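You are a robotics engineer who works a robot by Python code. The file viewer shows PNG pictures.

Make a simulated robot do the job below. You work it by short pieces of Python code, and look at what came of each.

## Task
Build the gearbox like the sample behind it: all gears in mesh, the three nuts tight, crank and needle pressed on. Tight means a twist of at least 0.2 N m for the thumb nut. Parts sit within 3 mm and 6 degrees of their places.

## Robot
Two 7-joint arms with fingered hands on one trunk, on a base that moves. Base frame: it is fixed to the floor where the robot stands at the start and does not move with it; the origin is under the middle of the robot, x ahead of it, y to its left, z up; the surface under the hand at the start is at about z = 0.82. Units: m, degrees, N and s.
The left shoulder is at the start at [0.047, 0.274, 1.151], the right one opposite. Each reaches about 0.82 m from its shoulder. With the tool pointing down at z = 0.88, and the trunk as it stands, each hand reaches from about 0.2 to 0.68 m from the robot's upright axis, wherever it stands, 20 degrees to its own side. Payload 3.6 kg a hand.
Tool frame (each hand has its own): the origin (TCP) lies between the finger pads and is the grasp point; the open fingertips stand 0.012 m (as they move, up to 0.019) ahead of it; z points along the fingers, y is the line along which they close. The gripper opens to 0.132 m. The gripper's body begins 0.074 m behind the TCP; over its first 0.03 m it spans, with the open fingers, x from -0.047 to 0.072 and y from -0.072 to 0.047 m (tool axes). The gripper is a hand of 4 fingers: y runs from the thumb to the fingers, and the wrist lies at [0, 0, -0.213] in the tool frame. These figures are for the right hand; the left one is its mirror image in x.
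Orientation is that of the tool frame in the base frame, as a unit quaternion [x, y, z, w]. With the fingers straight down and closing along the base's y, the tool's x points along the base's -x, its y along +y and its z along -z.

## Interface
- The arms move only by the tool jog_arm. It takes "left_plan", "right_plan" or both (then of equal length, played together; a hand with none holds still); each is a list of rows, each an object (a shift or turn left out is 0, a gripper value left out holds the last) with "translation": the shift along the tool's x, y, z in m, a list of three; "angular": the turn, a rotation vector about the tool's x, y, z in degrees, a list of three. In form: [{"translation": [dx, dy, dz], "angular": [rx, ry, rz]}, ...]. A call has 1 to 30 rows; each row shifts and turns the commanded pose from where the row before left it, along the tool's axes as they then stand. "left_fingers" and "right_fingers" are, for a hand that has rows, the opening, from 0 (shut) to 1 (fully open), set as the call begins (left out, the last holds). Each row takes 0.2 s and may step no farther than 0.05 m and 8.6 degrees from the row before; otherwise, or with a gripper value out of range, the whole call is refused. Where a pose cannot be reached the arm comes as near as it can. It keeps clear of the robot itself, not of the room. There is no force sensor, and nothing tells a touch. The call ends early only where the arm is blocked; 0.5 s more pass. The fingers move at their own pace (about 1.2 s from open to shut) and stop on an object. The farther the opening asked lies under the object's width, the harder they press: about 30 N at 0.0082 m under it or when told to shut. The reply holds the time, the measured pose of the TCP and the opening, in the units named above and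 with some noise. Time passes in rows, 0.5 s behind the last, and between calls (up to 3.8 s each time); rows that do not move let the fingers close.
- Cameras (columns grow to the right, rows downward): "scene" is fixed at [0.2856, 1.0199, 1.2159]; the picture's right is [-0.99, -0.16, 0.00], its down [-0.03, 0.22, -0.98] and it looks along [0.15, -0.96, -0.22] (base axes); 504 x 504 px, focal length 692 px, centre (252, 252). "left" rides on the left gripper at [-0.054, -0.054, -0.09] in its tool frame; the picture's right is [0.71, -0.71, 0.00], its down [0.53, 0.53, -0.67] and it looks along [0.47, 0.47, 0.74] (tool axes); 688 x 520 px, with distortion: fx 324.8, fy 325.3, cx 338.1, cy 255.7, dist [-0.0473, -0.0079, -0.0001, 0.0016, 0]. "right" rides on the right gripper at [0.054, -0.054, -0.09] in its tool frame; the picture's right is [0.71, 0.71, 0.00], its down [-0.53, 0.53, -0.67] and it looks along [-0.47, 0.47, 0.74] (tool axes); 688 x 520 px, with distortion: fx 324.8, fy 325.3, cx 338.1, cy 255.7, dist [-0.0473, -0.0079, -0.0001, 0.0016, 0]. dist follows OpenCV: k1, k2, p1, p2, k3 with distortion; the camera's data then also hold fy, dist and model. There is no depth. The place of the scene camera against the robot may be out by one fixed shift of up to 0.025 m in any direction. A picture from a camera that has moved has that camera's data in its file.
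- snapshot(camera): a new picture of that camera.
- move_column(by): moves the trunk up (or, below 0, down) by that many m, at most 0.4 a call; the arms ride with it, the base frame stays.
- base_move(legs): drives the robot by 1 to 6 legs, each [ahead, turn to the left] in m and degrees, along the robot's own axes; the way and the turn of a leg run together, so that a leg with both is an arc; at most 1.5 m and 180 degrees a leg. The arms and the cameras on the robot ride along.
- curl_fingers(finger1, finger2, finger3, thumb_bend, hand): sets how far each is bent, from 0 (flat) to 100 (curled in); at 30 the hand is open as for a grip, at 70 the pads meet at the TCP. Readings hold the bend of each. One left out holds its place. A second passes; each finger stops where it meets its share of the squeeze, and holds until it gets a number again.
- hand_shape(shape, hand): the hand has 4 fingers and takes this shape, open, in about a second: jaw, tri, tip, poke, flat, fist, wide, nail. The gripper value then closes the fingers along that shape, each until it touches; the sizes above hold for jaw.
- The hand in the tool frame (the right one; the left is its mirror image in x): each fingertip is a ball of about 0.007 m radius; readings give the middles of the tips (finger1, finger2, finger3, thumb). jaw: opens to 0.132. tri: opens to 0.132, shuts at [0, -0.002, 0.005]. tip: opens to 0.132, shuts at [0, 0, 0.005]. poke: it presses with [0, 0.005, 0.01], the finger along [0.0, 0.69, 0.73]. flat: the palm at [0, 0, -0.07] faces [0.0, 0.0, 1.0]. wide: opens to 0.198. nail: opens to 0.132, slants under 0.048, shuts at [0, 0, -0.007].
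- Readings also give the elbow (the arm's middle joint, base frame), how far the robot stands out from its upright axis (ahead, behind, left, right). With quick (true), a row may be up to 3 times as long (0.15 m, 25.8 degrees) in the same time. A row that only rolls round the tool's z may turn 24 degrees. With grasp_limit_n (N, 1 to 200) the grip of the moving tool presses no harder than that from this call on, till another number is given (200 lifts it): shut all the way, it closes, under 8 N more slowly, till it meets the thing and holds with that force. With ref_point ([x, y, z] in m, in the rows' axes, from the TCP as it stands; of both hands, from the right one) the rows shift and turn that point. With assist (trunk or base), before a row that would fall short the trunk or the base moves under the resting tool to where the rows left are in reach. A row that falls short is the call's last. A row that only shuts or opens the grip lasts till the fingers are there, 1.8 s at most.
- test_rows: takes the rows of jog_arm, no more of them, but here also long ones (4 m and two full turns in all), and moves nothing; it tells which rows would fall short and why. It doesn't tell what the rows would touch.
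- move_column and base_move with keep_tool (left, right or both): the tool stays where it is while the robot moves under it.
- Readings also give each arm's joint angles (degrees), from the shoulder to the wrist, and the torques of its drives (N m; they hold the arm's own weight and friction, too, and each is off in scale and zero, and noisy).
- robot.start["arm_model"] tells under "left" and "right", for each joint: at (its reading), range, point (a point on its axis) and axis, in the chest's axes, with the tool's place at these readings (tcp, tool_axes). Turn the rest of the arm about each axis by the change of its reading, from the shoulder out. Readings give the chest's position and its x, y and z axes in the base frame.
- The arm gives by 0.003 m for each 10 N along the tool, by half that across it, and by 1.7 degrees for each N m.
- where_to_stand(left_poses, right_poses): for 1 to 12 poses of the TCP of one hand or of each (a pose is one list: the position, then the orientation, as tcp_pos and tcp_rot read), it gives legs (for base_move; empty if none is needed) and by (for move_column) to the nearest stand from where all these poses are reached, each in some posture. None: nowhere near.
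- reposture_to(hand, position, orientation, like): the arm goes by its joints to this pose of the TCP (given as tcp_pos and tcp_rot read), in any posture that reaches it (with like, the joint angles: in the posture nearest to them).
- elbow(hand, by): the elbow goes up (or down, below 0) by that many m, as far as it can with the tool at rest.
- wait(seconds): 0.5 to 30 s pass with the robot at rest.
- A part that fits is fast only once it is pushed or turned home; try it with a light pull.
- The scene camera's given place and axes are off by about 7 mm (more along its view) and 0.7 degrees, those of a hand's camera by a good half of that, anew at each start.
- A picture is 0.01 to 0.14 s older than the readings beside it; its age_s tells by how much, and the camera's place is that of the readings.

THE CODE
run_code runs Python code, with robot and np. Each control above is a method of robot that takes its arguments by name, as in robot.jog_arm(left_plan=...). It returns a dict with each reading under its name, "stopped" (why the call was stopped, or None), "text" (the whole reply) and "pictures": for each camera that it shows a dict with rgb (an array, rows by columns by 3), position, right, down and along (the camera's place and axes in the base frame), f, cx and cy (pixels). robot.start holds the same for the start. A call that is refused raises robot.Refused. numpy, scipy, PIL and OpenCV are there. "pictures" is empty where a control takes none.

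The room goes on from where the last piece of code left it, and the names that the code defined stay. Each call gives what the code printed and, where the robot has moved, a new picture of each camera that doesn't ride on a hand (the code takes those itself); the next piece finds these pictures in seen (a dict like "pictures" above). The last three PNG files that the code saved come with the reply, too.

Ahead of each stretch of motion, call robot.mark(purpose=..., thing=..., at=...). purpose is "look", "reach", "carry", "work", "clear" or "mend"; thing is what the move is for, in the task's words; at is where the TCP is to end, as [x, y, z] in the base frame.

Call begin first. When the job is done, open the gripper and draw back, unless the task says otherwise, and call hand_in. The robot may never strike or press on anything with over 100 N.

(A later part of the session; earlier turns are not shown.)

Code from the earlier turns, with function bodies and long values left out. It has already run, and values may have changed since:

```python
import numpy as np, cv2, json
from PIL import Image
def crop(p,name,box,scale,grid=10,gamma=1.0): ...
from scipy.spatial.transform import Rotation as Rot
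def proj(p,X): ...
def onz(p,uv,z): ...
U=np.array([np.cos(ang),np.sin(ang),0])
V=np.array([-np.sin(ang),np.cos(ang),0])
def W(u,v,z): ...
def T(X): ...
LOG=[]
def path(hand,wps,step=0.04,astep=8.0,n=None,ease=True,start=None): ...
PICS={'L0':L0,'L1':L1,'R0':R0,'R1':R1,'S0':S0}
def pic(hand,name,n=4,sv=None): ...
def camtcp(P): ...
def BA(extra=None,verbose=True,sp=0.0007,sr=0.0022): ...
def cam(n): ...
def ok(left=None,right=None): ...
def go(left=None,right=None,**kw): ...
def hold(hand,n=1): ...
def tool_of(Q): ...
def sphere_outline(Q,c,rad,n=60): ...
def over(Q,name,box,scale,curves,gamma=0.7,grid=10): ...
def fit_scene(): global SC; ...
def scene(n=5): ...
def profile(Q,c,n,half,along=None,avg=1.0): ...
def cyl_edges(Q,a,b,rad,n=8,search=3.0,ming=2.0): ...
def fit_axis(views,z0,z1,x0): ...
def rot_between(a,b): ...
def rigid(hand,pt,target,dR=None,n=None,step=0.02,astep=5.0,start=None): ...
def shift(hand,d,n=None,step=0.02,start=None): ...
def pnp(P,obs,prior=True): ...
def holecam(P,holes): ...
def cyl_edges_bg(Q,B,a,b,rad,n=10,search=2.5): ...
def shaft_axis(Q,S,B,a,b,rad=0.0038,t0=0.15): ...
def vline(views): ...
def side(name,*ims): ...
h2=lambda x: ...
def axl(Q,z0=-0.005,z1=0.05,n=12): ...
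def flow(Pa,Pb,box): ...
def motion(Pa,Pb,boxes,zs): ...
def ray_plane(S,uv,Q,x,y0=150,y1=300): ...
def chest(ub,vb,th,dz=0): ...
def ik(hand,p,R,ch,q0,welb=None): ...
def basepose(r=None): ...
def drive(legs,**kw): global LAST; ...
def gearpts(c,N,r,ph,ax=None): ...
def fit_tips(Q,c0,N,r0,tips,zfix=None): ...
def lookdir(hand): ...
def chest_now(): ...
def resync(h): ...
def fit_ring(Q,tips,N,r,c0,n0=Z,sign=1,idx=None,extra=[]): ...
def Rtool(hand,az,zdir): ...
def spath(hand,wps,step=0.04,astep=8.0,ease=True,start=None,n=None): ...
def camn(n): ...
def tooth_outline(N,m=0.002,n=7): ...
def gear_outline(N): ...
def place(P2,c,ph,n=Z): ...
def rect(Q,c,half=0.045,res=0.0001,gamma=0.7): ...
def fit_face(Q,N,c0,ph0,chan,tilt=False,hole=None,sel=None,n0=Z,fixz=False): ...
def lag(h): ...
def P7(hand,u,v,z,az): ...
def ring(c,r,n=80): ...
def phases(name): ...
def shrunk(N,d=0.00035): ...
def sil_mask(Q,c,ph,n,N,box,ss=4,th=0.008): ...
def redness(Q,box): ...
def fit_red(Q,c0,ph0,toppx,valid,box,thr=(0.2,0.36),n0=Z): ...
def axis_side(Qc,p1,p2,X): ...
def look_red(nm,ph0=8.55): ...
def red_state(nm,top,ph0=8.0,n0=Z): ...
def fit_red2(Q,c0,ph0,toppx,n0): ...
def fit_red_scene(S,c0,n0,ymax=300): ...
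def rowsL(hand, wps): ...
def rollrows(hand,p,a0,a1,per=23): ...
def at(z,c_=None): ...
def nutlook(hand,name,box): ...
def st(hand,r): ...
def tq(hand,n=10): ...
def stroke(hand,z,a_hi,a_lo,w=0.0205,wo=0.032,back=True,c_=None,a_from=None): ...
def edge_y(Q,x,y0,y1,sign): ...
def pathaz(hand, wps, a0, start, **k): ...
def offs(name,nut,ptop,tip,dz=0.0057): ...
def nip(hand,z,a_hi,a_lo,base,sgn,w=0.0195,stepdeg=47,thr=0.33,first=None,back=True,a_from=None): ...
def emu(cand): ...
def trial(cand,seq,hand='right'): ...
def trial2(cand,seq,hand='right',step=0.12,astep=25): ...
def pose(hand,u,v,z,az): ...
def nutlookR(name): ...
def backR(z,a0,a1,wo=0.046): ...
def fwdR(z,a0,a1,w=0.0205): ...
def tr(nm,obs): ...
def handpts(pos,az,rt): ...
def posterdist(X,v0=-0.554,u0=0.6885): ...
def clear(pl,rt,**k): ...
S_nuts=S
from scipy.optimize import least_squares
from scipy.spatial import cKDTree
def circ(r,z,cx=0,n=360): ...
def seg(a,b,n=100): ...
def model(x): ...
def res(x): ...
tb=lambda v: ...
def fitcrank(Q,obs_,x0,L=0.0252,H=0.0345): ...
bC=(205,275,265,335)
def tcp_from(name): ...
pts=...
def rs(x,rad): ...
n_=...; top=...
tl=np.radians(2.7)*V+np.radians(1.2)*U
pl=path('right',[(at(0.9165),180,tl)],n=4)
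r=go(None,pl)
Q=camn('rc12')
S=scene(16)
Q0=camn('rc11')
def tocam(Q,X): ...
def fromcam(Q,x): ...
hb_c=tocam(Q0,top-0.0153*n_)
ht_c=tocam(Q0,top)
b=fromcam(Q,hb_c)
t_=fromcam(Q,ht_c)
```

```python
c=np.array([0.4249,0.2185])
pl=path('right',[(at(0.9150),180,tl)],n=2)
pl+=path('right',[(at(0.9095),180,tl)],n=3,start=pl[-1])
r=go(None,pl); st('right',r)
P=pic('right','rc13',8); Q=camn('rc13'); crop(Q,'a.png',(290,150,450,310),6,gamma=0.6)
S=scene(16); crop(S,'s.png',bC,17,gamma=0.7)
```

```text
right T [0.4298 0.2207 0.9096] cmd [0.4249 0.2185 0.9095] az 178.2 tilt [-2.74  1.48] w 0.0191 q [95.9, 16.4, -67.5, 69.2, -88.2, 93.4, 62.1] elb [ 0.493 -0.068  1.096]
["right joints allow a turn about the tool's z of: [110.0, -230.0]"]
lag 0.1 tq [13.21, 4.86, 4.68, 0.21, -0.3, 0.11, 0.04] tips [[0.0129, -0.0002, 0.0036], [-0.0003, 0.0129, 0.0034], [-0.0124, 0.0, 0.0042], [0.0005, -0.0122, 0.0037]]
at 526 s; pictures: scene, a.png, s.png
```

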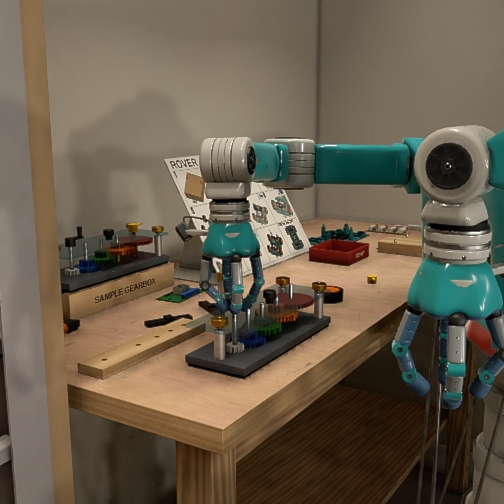

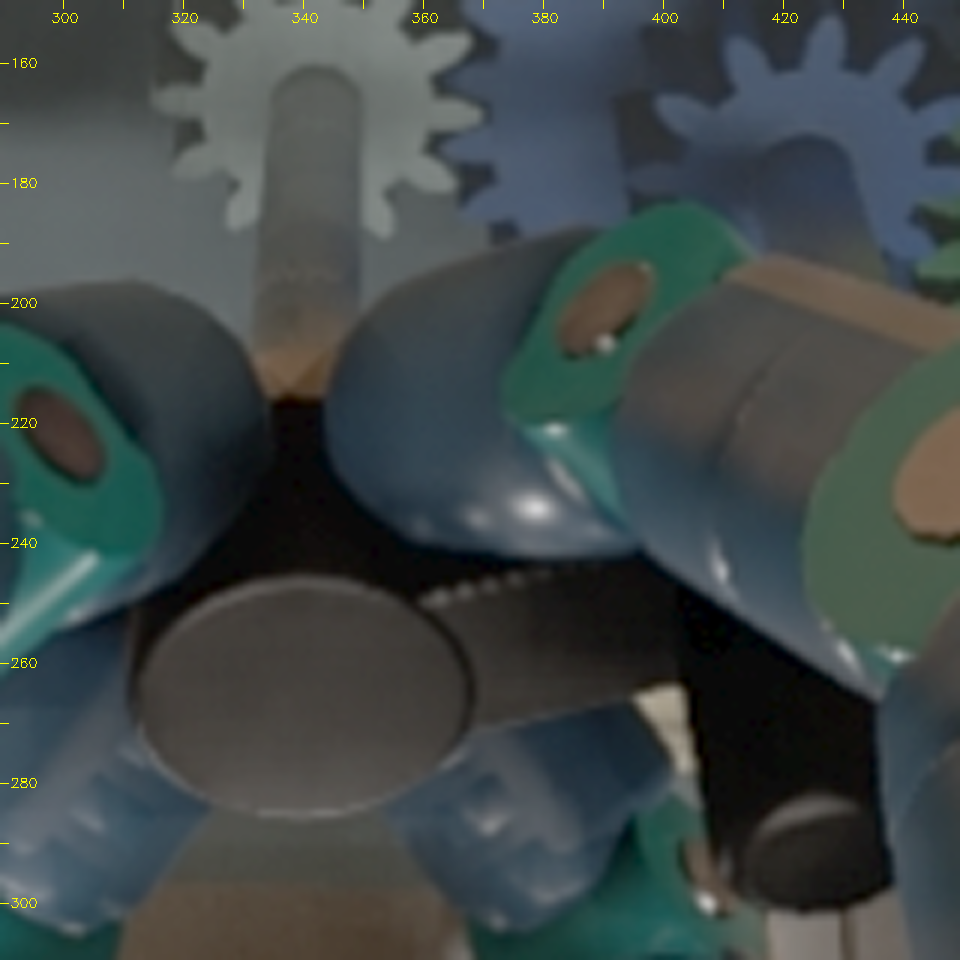

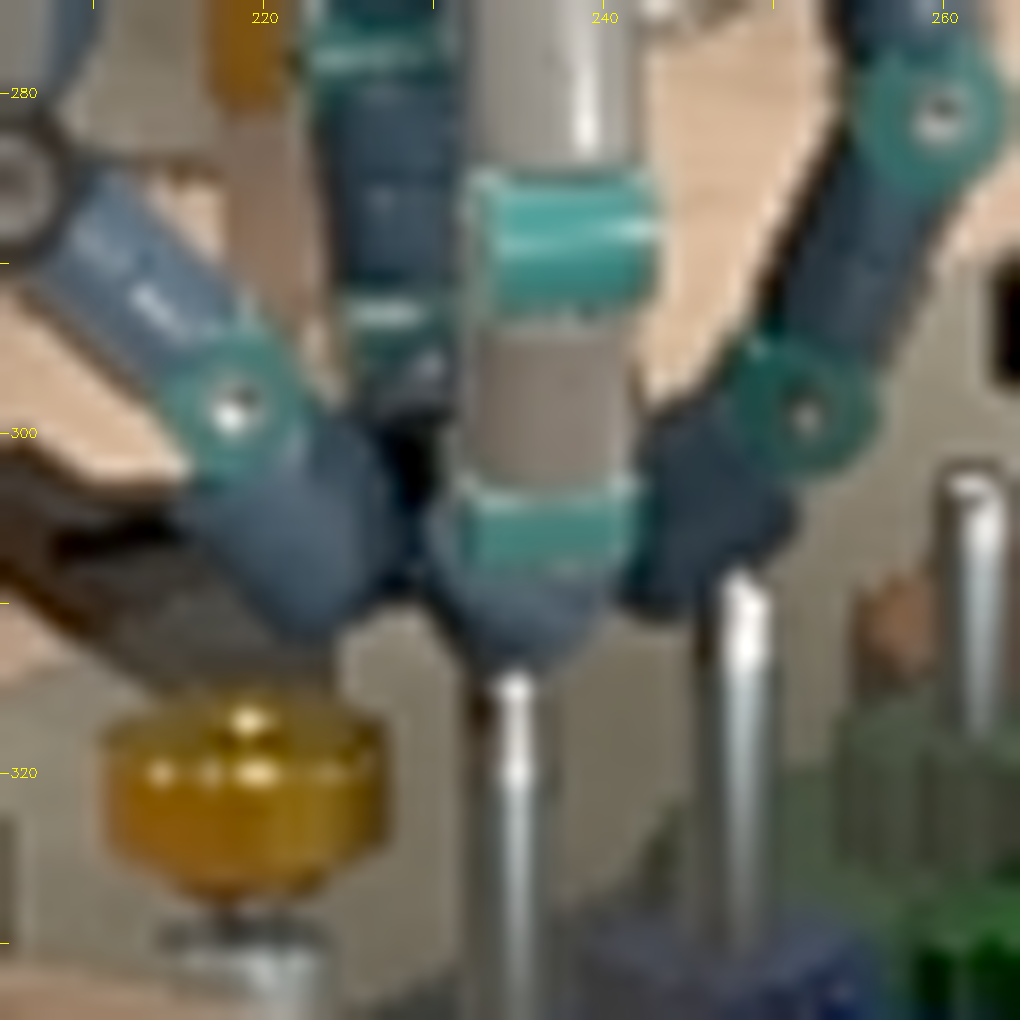

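```python
robot.mark(purpose='work',thing='crank',at=list(map(float,at(0.903))))
pl=path('right',[(at(0.9005),180,tl)],n=5)
r=go(None,pl); st('right',r)
P=pic('right','rc14',8); Q=camn('rc14'); crop(Q,'a.png',(290,150,450,310),6,gamma=0.6)
S=scene(16); crop(S,'s.png',bC,17,gamma=0.7)
```

```text
right T [0.4283 0.2203 0.901 ] cmd [0.4249 0.2185 0.9005] az 178.4 tilt [-2.79  1.26] w 0.0191 q [95.2, 16.2, -68.0, 69.4, -88.8, 92.7, 62.3] elb [ 0.49  -0.069  1.093]
["right joints allow a turn about the tool's z of: [110.0, -230.0]"]
lag 0.5 tq [13.16, 4.34, 4.4, -0.7, -0.43, 0.06, 0.0] tips [[0.0124, -0.0001, 0.0044], [0.0006, 0.0127, 0.0031], [-0.0124, 0.0, 0.0042], [0.0005, -0.0122, 0.0037]]
at 527 s; pictures: scene, a.png, s.png
```

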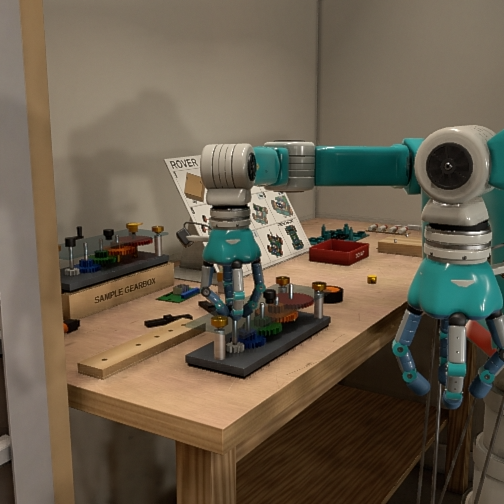

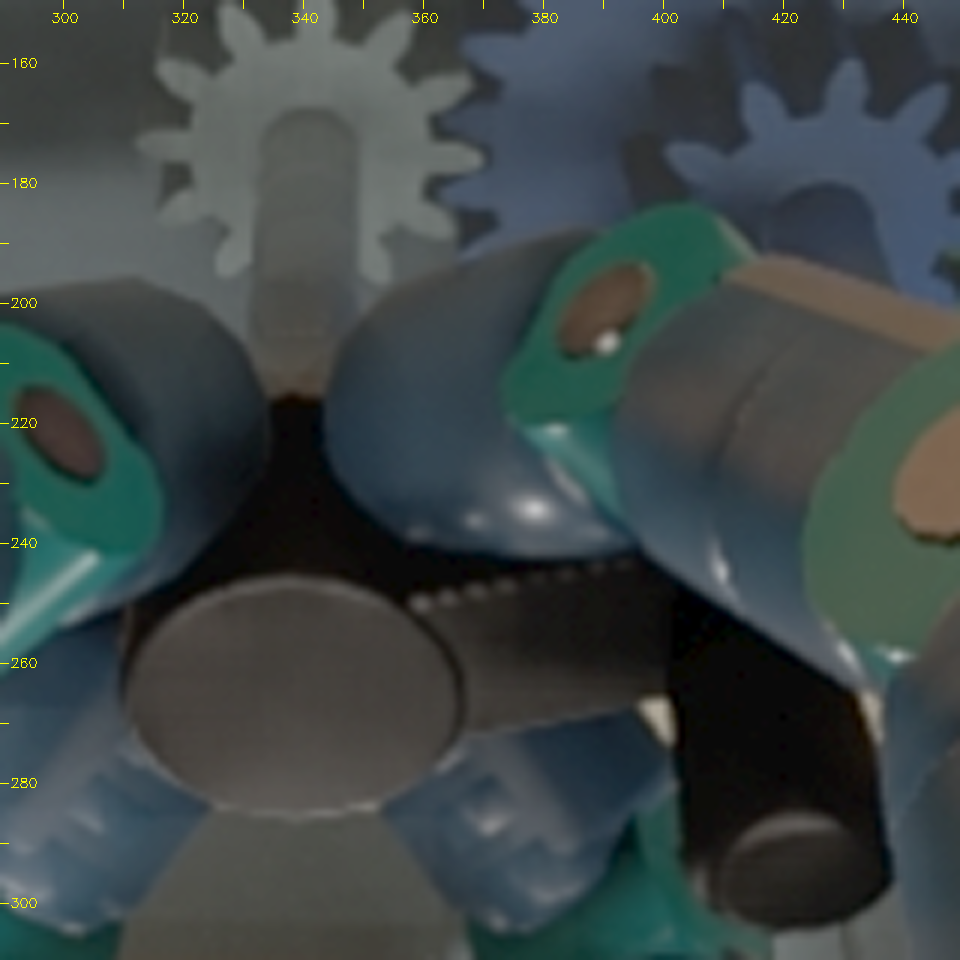

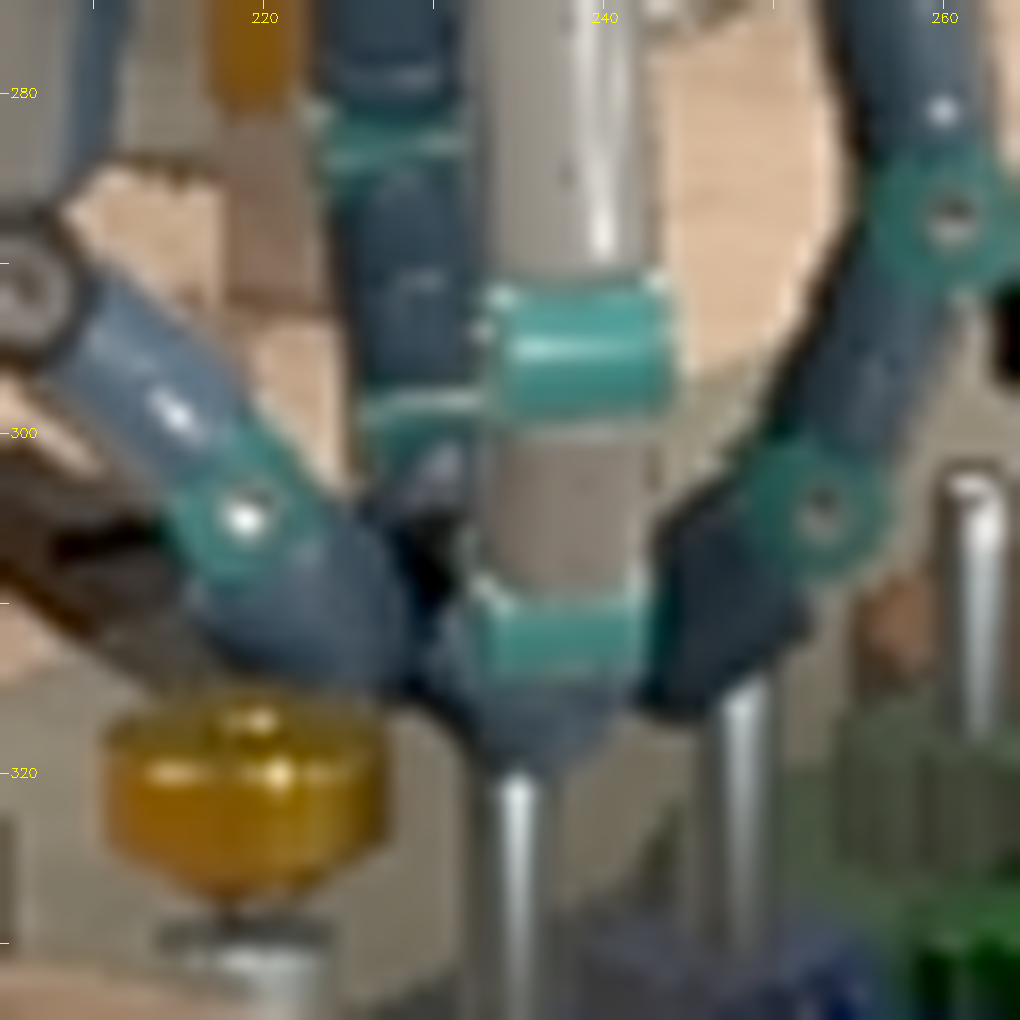

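```python
pl=path('right',[(at(0.8955),180,tl)],n=3)
r=go(None,pl); st('right',r)
P=pic('right','rc15',8); Q=camn('rc15'); crop(Q,'a.png',(290,150,450,310),6,gamma=0.6)
S=scene(16); crop(S,'s.png',bC,17,gamma=0.7)
```

```text
right T [0.4283 0.22   0.9005] cmd [0.4249 0.2185 0.8955] az 178.3 tilt [-2.86  1.5 ] w 0.0192 q [95.0, 16.3, -68.0, 69.6, -88.9, 92.5, 62.3] elb [ 0.494 -0.07   1.091]
["right joints allow a turn about the tool's z of: [110.0, -230.0]"]
lag 5.0 tq [10.46, 4.33, 2.36, -0.46, -0.46, 0.17, 0.03] tips [[0.0124, -0.0001, 0.0044], [0.0006, 0.0127, 0.0031], [-0.0124, 0.0, 0.0042], [0.0005, -0.0122, 0.0037]]
at 528 s; pictures: scene, a.png, s.png
```

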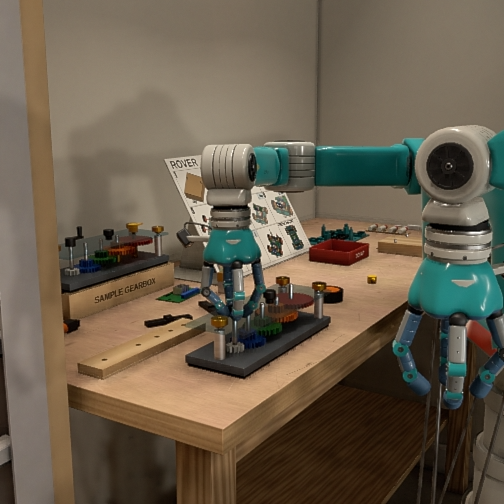

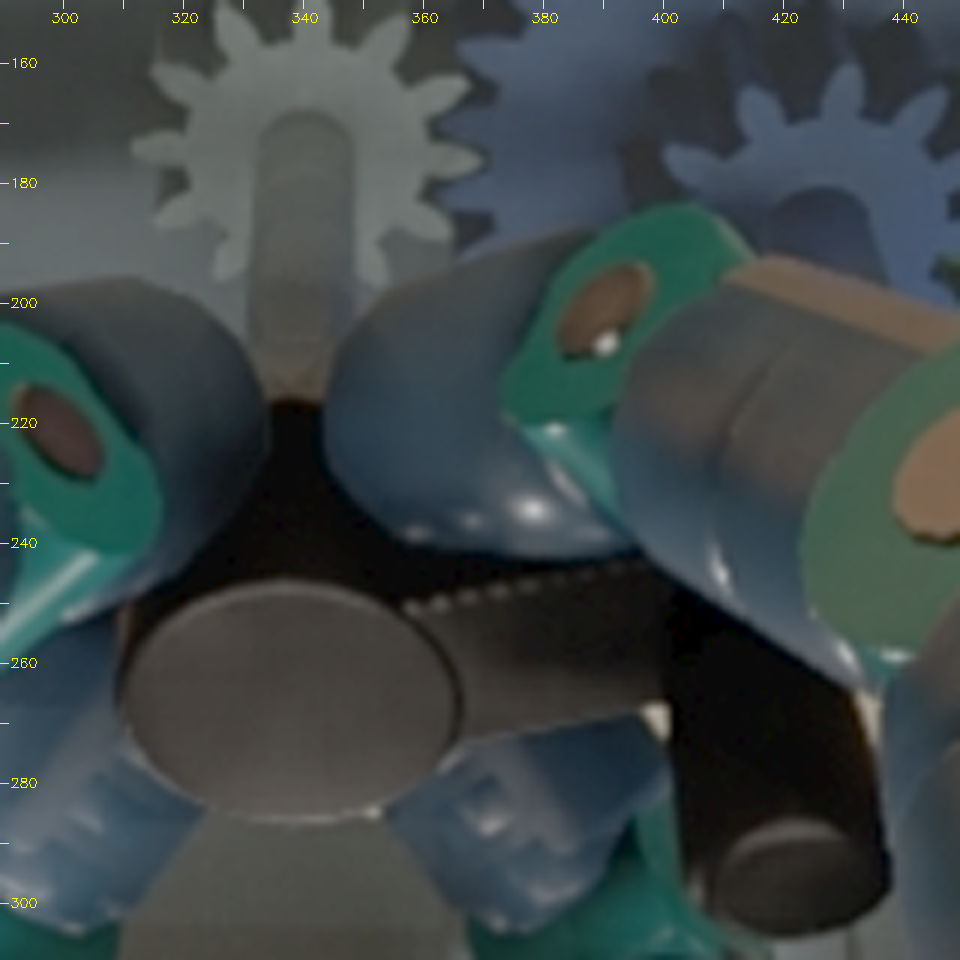

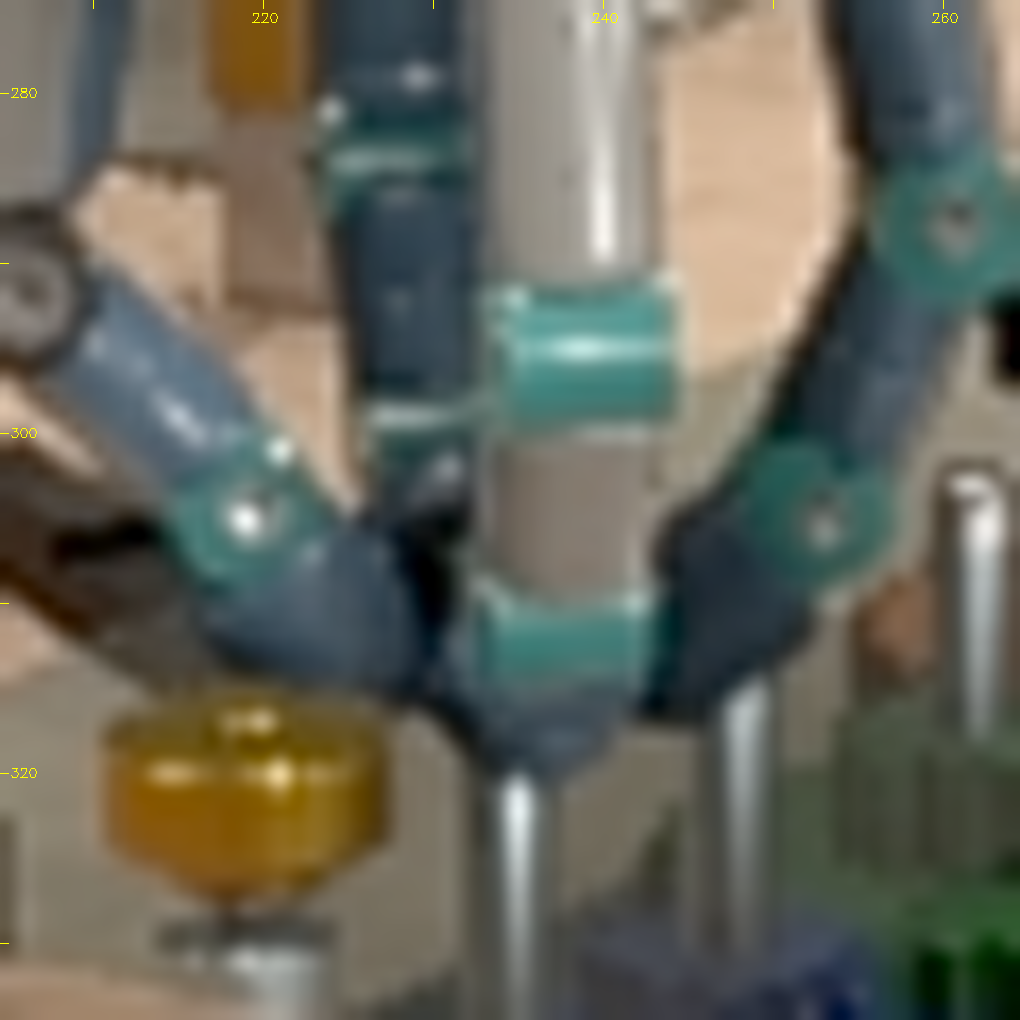

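```python
pl=path('right',[(at(0.8905),180,tl)],n=3)
r=go(None,pl); st('right',r)
P=pic('right','rc16',8); Q=camn('rc16'); crop(Q,'a.png',(290,150,450,310),6,gamma=0.6)
S=scene(16); crop(S,'s.png',(205,295,265,355),17,gamma=0.7); S_press=S
```

```text
right T [0.4293 0.2213 0.9003] cmd [0.4249 0.2185 0.8905] az 178.3 tilt [-2.74  1.48] w 0.0193 q [95.0, 16.2, -68.1, 69.4, -89.0, 92.3, 62.2] elb [ 0.494 -0.071  1.092]
["right joints allow a turn about the tool's z of: [110.0, -230.0]"]
lag 9.8 tq [7.79, 2.38, 0.34, -0.53, -0.69, -0.13, -0.02] tips [[0.0124, 0.0004, 0.002], [0.0006, 0.0127, 0.0031], [-0.0124, 0.0, 0.0042], [0.0005, -0.0122, 0.0037]]
at 529 s; pictures: scene, a.png, s.png
```

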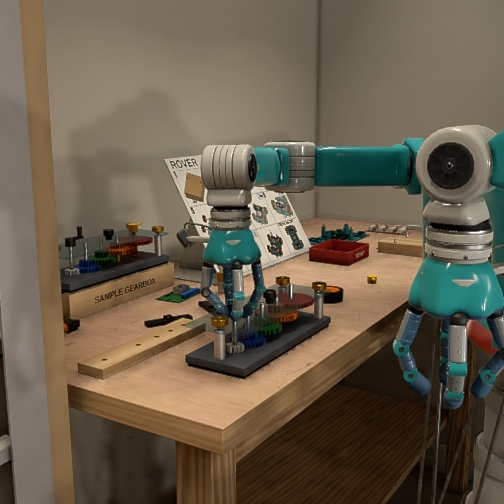

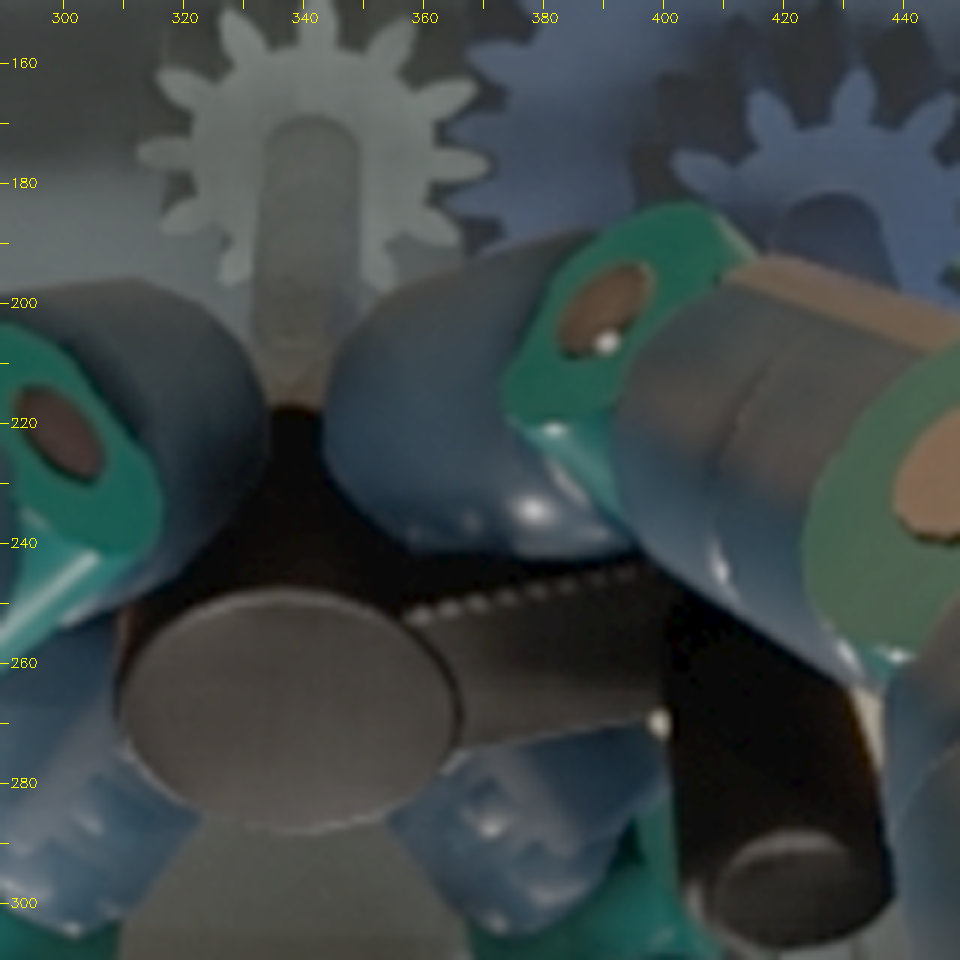

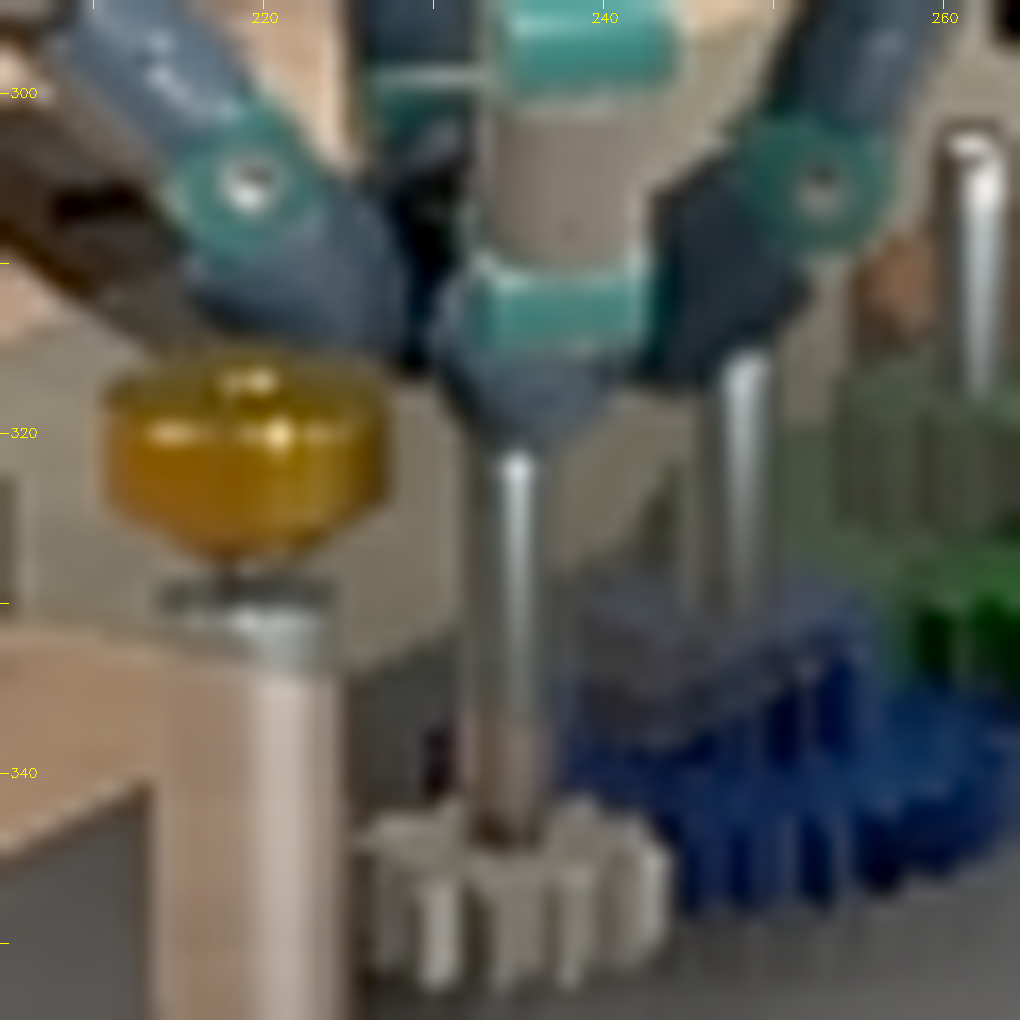

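```python
pl=path('right',[(at(0.9040),180,tl)],n=5)
r=go(None,pl); st('right',r)
P=pic('right','rc17',8); Q=camn('rc17'); crop(Q,'a.png',(290,150,450,310),6,gamma=0.6)
S=scene(16); crop(S,'s.png',(205,295,265,355),17,gamma=0.7)
```

```text
right T [0.4293 0.2193 0.9043] cmd [0.4249 0.2185 0.904 ] az 178.2 tilt [-2.85  1.5 ] w 0.019 q [95.5, 16.3, -67.9, 69.4, -88.5, 92.9, 62.3] elb [ 0.494 -0.07   1.094]
["right joints allow a turn about the tool's z of: [110.0, -230.0]"]
lag 0.3 tq [14.94, 5.91, 5.6, -0.51, -0.46, -0.03, 0.04] tips [[0.0119, 0.0005, 0.0035], [0.0006, 0.0127, 0.0031], [-0.0124, 0.0, 0.0042], [0.0005, -0.0122, 0.0037]]
at 531 s; pictures: scene, a.png, s.png
```

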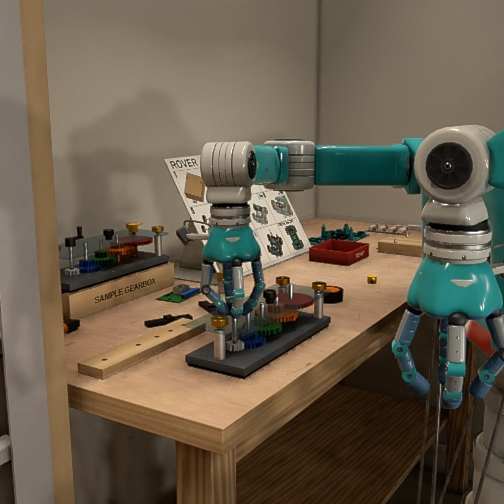

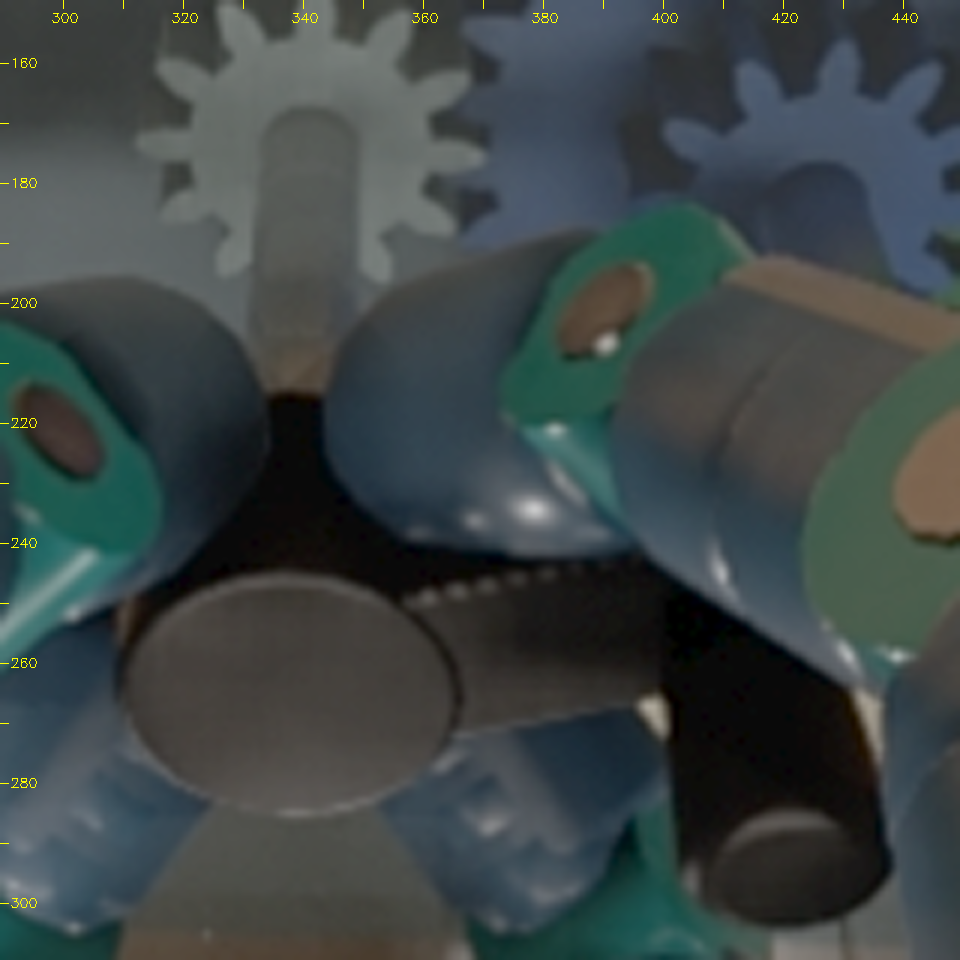

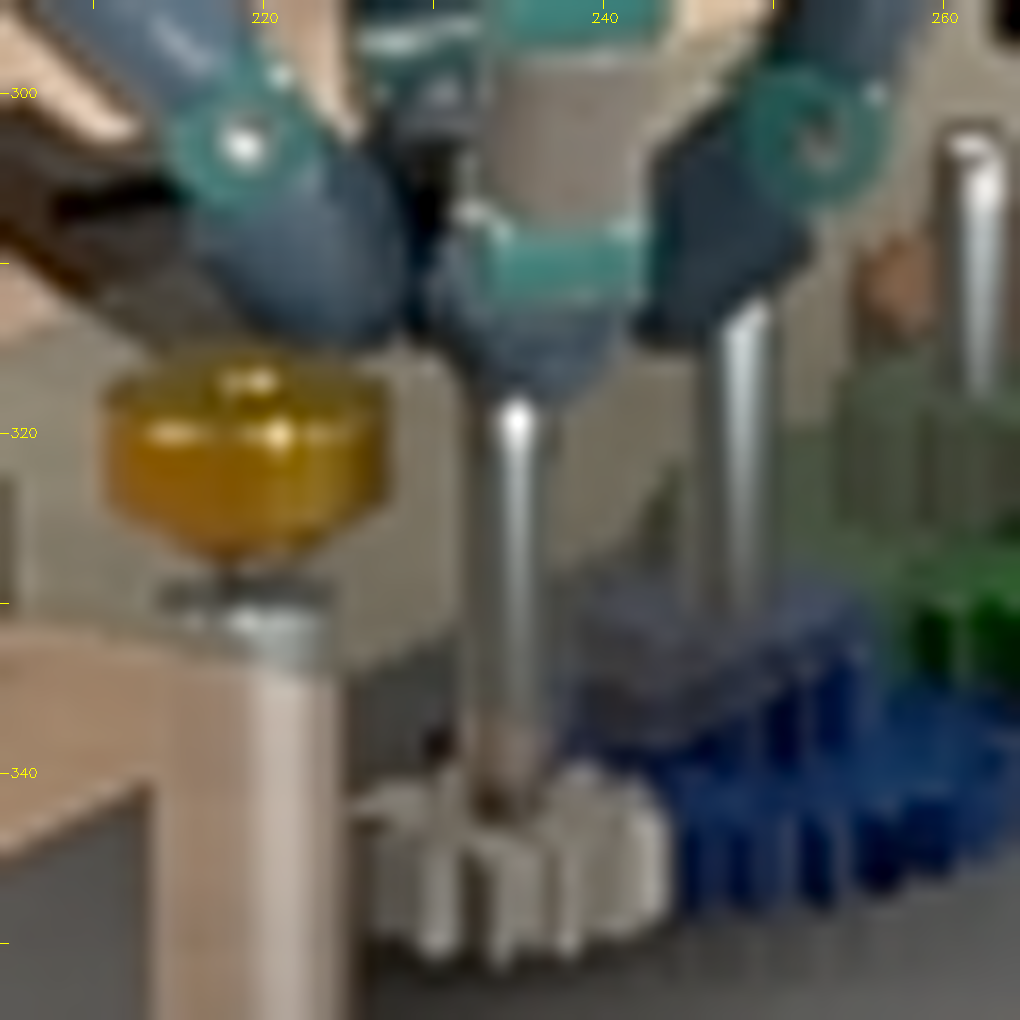

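```python
def jac(hand,r_):
    am=robot.start['arm_model'][hand]; q=np.radians(np.array(r_[hand+'_joint angles'])-np.array(am['at']))
    pts=[np.array(p,float) for p in am['point']]; ax=[np.array(a,float) for a in am['axis']]; tcp=np.array(am['tcp'],float)
    for i in range(7):
        Ri=Rot.from_rotvec(ax[i]*q[i])
        for j in range(i+1,7): pts[j]=pts[i]+Ri.apply(pts[j]-pts[i]); ax[j]=Ri.apply(ax[j])
        tcp=pts[i]+Ri.apply(tcp-pts[i])
    Ac=np.array(r_['chest axes']).T; pc=np.array(r_['chest position'])
    J=np.array([Ac@np.cross(ax[i],tcp-pts[i]) for i in range(7)]); return J,pc+Ac@tcp
L_=[x[1] for x in LOG[-6:]]
free=(np.array(L_[0]['right_joint torques'])+np.array(L_[-1]['right_joint torques']))/2
for r_ in L_:
    J,tc=jac('right',r_); dt=np.array(r_['right_joint torques'])-free
    F=np.linalg.lstsq(J,dt,rcond=None)[0]; print(r_['t'],T(tc),'push N (u,v,z)',tb(F).round(1))
```

```text
524.1 [0.4297 0.2223 0.9187] push N (u,v,z) [-1.1 -0.8 -0.3]
525.6 [0.4291 0.22   0.9116] push N (u,v,z) [-0.5 -0.5 -3.2]
527.1 [0.4287 0.2202 0.9035] push N (u,v,z) [ 0.1  1.9 -4.6]
528.2 [0.4291 0.2197 0.9013] push N (u,v,z) [  0.7   0.3 -10.2]
529.3 [0.428  0.2208 0.9014] push N (u,v,z) [ -0.2   2.9 -17.9]
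530.8 [0.4286 0.2191 0.9063] push N (u,v,z) [1.1 0.8 0.3]
at 531 s; pictures: none, as the robot has not moved
```

```python
def push(hand,r_,free):
    J,tc=jac(hand,r_); return tb(np.linalg.lstsq(J,np.array(r_[hand+'_joint torques'])-free,rcond=None)[0]).round(1)
pl=path('right',[(at(0.8855),180,tl)],n=6)
r=go(None,pl); st('right',r); print(push('right',r,free))
P=pic('right','rc18',8); Q=camn('rc18'); crop(Q,'a.png',(290,150,450,310),6,gamma=0.6)
S=scene(16); crop(S,'s.png',(205,295,265,355),17,gamma=0.7)
```

```text
right T [0.4285 0.2208 0.8977] cmd [0.4249 0.2185 0.8855] az 177.7 tilt [-2.54  1.91] w 0.0188 q [94.9, 16.3, -68.2, 69.6, -89.1, 92.0, 62.3] elb [ 0.493 -0.069  1.092]
["right joints allow a turn about the tool's z of: [110.0, -230.0]"]
lag 12.2 tq [4.58, 1.57, -1.73, -0.28, -0.55, -0.28, 0.01] tips [[0.0124, 0.0003, 0.0027], [0.0006, 0.0127, 0.0031], [-0.0124, 0.0, 0.0042], [0.0005, -0.0122, 0.0037]]
[ -0.4   2.6 -24.9]
at 532 s; pictures: scene, a.png, s.png
```

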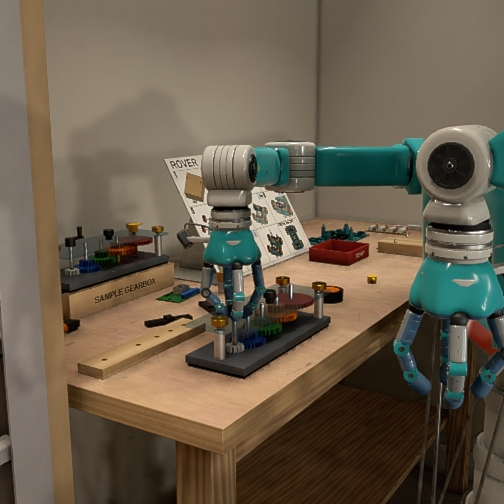

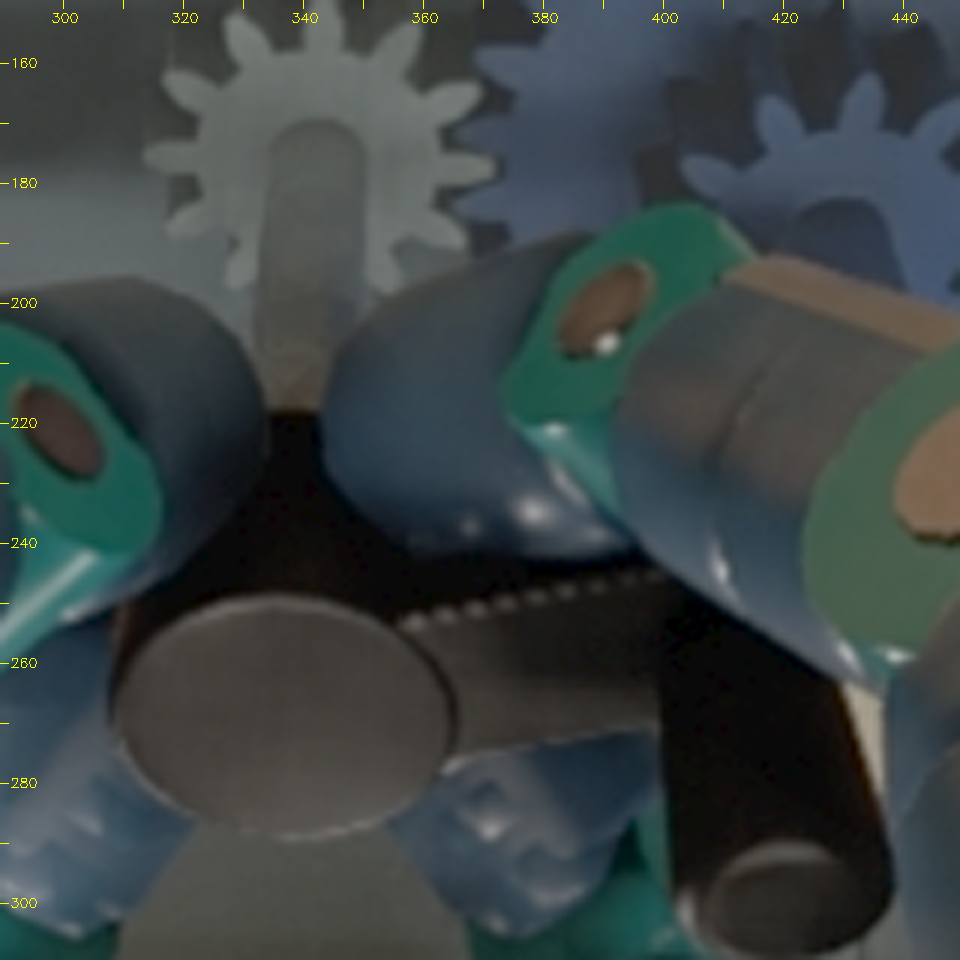

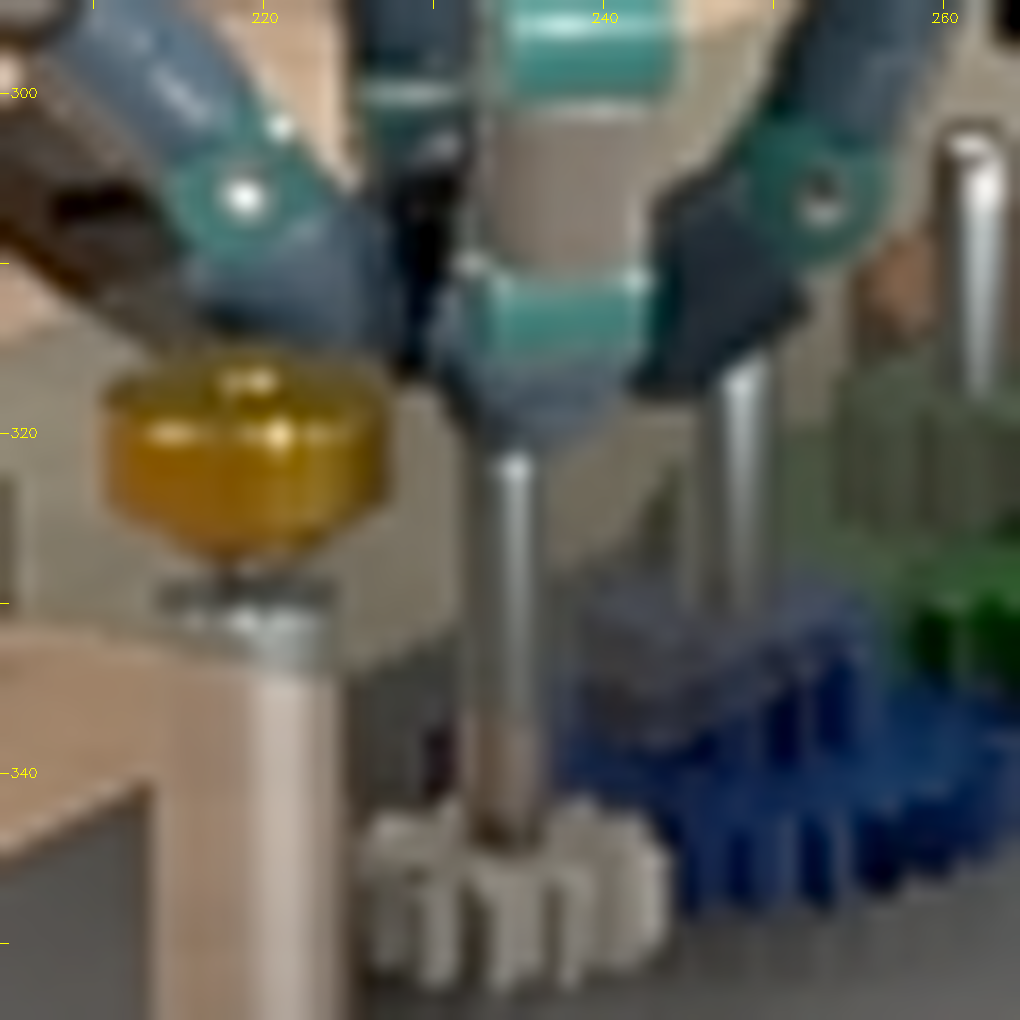

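```python
def gallery(X,name,n=8,half=0.045,maxd=0.5):
    cands=[]
    for k,P in PICS.items():
        try: Q=camn(k)
        except Exception as e: continue
        d=X-np.array(Q['position']); dep=d@np.array(Q['along'])
        if dep<=0.02 or dep/np.linalg.norm(d)<0.6: continue
        uv=proj(Q,np.array([X]))[0]
        if 10<uv[0]<678 and 10<uv[1]<510:
            a=P['rgb'][int(uv[1])-10:int(uv[1])+10,int(uv[0])-10:int(uv[0])+10].astype(int)
            if ((a[...,0]-a[...,2]>90)&(a[...,1]-a[...,2]>55)).sum()>5: cands.append((np.linalg.norm(d),k,uv,dep))
    cands.sort(key=lambda x:x[0]); tiles=[]
    for d,k,uv,dep in cands[:n]:
        a=PICS[k]['rgb']; s=min(99,int(325*half/dep)); x,y=int(uv[0]),int(uv[1])
        b=cv2.copyMakeBorder(a,100,100,100,100,cv2.BORDER_CONSTANT)[y+100-s:y+100+s,x+100-s:x+100+s]
        b=cv2.resize(b,(330,330),interpolation=cv2.INTER_CUBIC); cv2.putText(b,'%s %.2f'%(k,d),(5,20),0,0.6,(0,0,255),2); tiles.append(b)
    while len(tiles)%4: tiles.append(np.zeros((330,330,3),np.uint8))
    Image.fromarray(np.vstack([np.hstack(tiles[i:i+4]) for i in range(0,len(tiles),4)])).save(name); print([(k,round(d,2),uv.round()) for d,k,uv,_ in cands[:n]])
gallery(W(0.426,-0.3244,0.83),'a.png')
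crop(S_nuts,'s.png',(355,262,392,295),26,gamma=0.9)
```

```text
[('ro4', np.float64(0.18), array([ 28., 244.])), ('ro3', np.float64(0.18), array([ 28., 243.])), ('ro2', np.float64(0.19), array([ 34., 239.])), ('ro5', np.float64(0.2), array([215., 170.])), ('R28', np.float64(0.22), array([409., 107.])), ('R27', np.float64(0.22), array([409., 107.])), ('ro1', np.float64(0.23), array([120., 213.])), ('R3', np.float64(0.32), array([361.,  47.]))]
at 532 s; pictures: a.png, s.png
```

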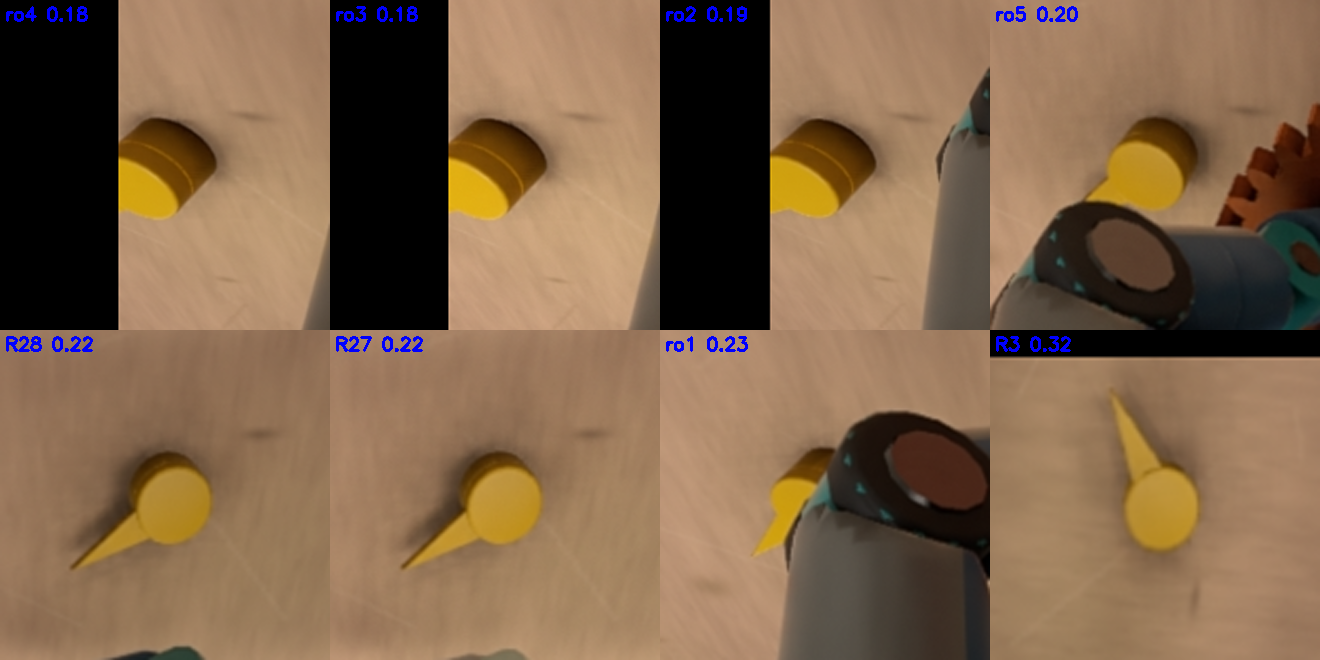

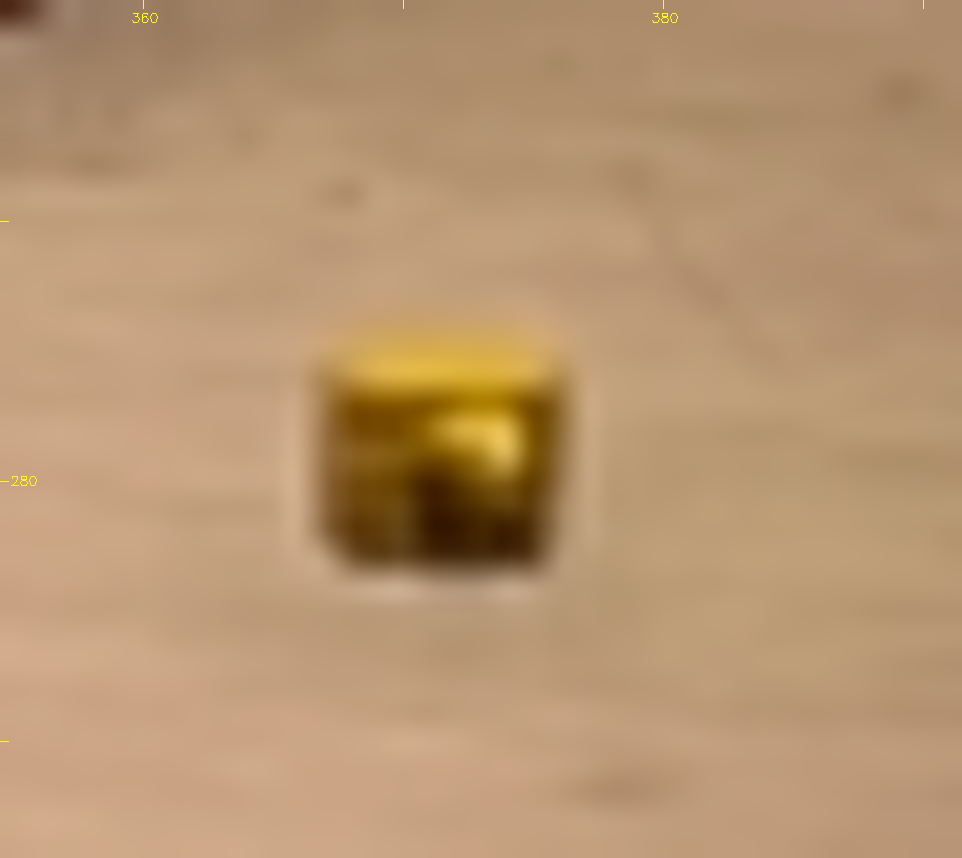

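```python
Q=camn('R28'); s=int(325*0.045/((W(0.426,-0.3244,0.83)-np.array(Q['position']))@np.array(Q['along']))); 
f=lambda X,Y:(409-s+X*2*s/330,107-s+Y*2*s/330)
hubp=T(onz(Q,f(173,505-330),0.8375)); tipp=T(onz(Q,f(72,569-330),0.836)); d=tipp-hubp; print(hubp,tipp,np.degrees(np.arctan2(d[1],d[0])),np.linalg.norm(d[:2]))
pl0=path('right',[(at(0.8995),180,tl)],n=3)
robot.mark(purpose='clear',thing='crank',at=list(map(float,at(0.95))))
r=go(None,pl0); st('right',r)
pl=hold('right',3)+path('right',[(at(0.925),180,tl*0.5),(at(0.952),180,tl*0)],step=0.015)
r=go(None,pl,rf=0.044/0.132); st('right',r)
S=scene(24); crop(S,'s.png',(205,280,265,355),14,gamma=0.7)
P=pic('right','rc19',4); crop(P,'r.png',(0,0,688,520),2,grid=20,gamma=0.7)
```

```text
[ 0.4254 -0.3253  0.8375] [ 0.4079 -0.2989  0.836 ] 123.45195337628552 0.031671217976652635
right T [0.4297 0.2213 0.9002] cmd [0.4249 0.2185 0.8995] az 178.2 tilt [-2.63  1.46] w 0.0195 q [95.2, 16.2, -68.2, 69.3, -88.7, 92.5, 62.2] elb [ 0.494 -0.069  1.093]
["right joints allow a turn about the tool's z of: [110.0, -230.0]"]
lag 0.7 tq [13.32, 4.7, 4.22, -0.79, -0.51, -0.06, -0.03] tips [[0.0124, 0.0003, 0.0027], [0.0006, 0.0127, 0.0031], [-0.0124, 0.0, 0.0042], [0.0005, -0.0122, 0.0037]]
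right T [0.4295 0.2197 0.9515] cmd [0.4249 0.2185 0.952 ] az 179.2 tilt [0.09 0.45] w 0.0454 q [101.2, 16.2, -66.8, 67.4, -86.5, 97.6, 62.5] elb [ 0.484 -0.064  1.125]
["right joints allow a turn about the tool's z of: [110.0, -230.0]"]
lag -0.5 tq [14.02, 5.19, 5.25, 0.12, 0.07, 0.02, 0.04] tips [[0.0287, 0.0, 0.0051], [-0.0004, 0.0273, 0.0047], [-0.0282, 0.0003, 0.0044], [0.0, -0.0296, 0.0049]]
at 536 s; pictures: scene, s.png, r.png
```

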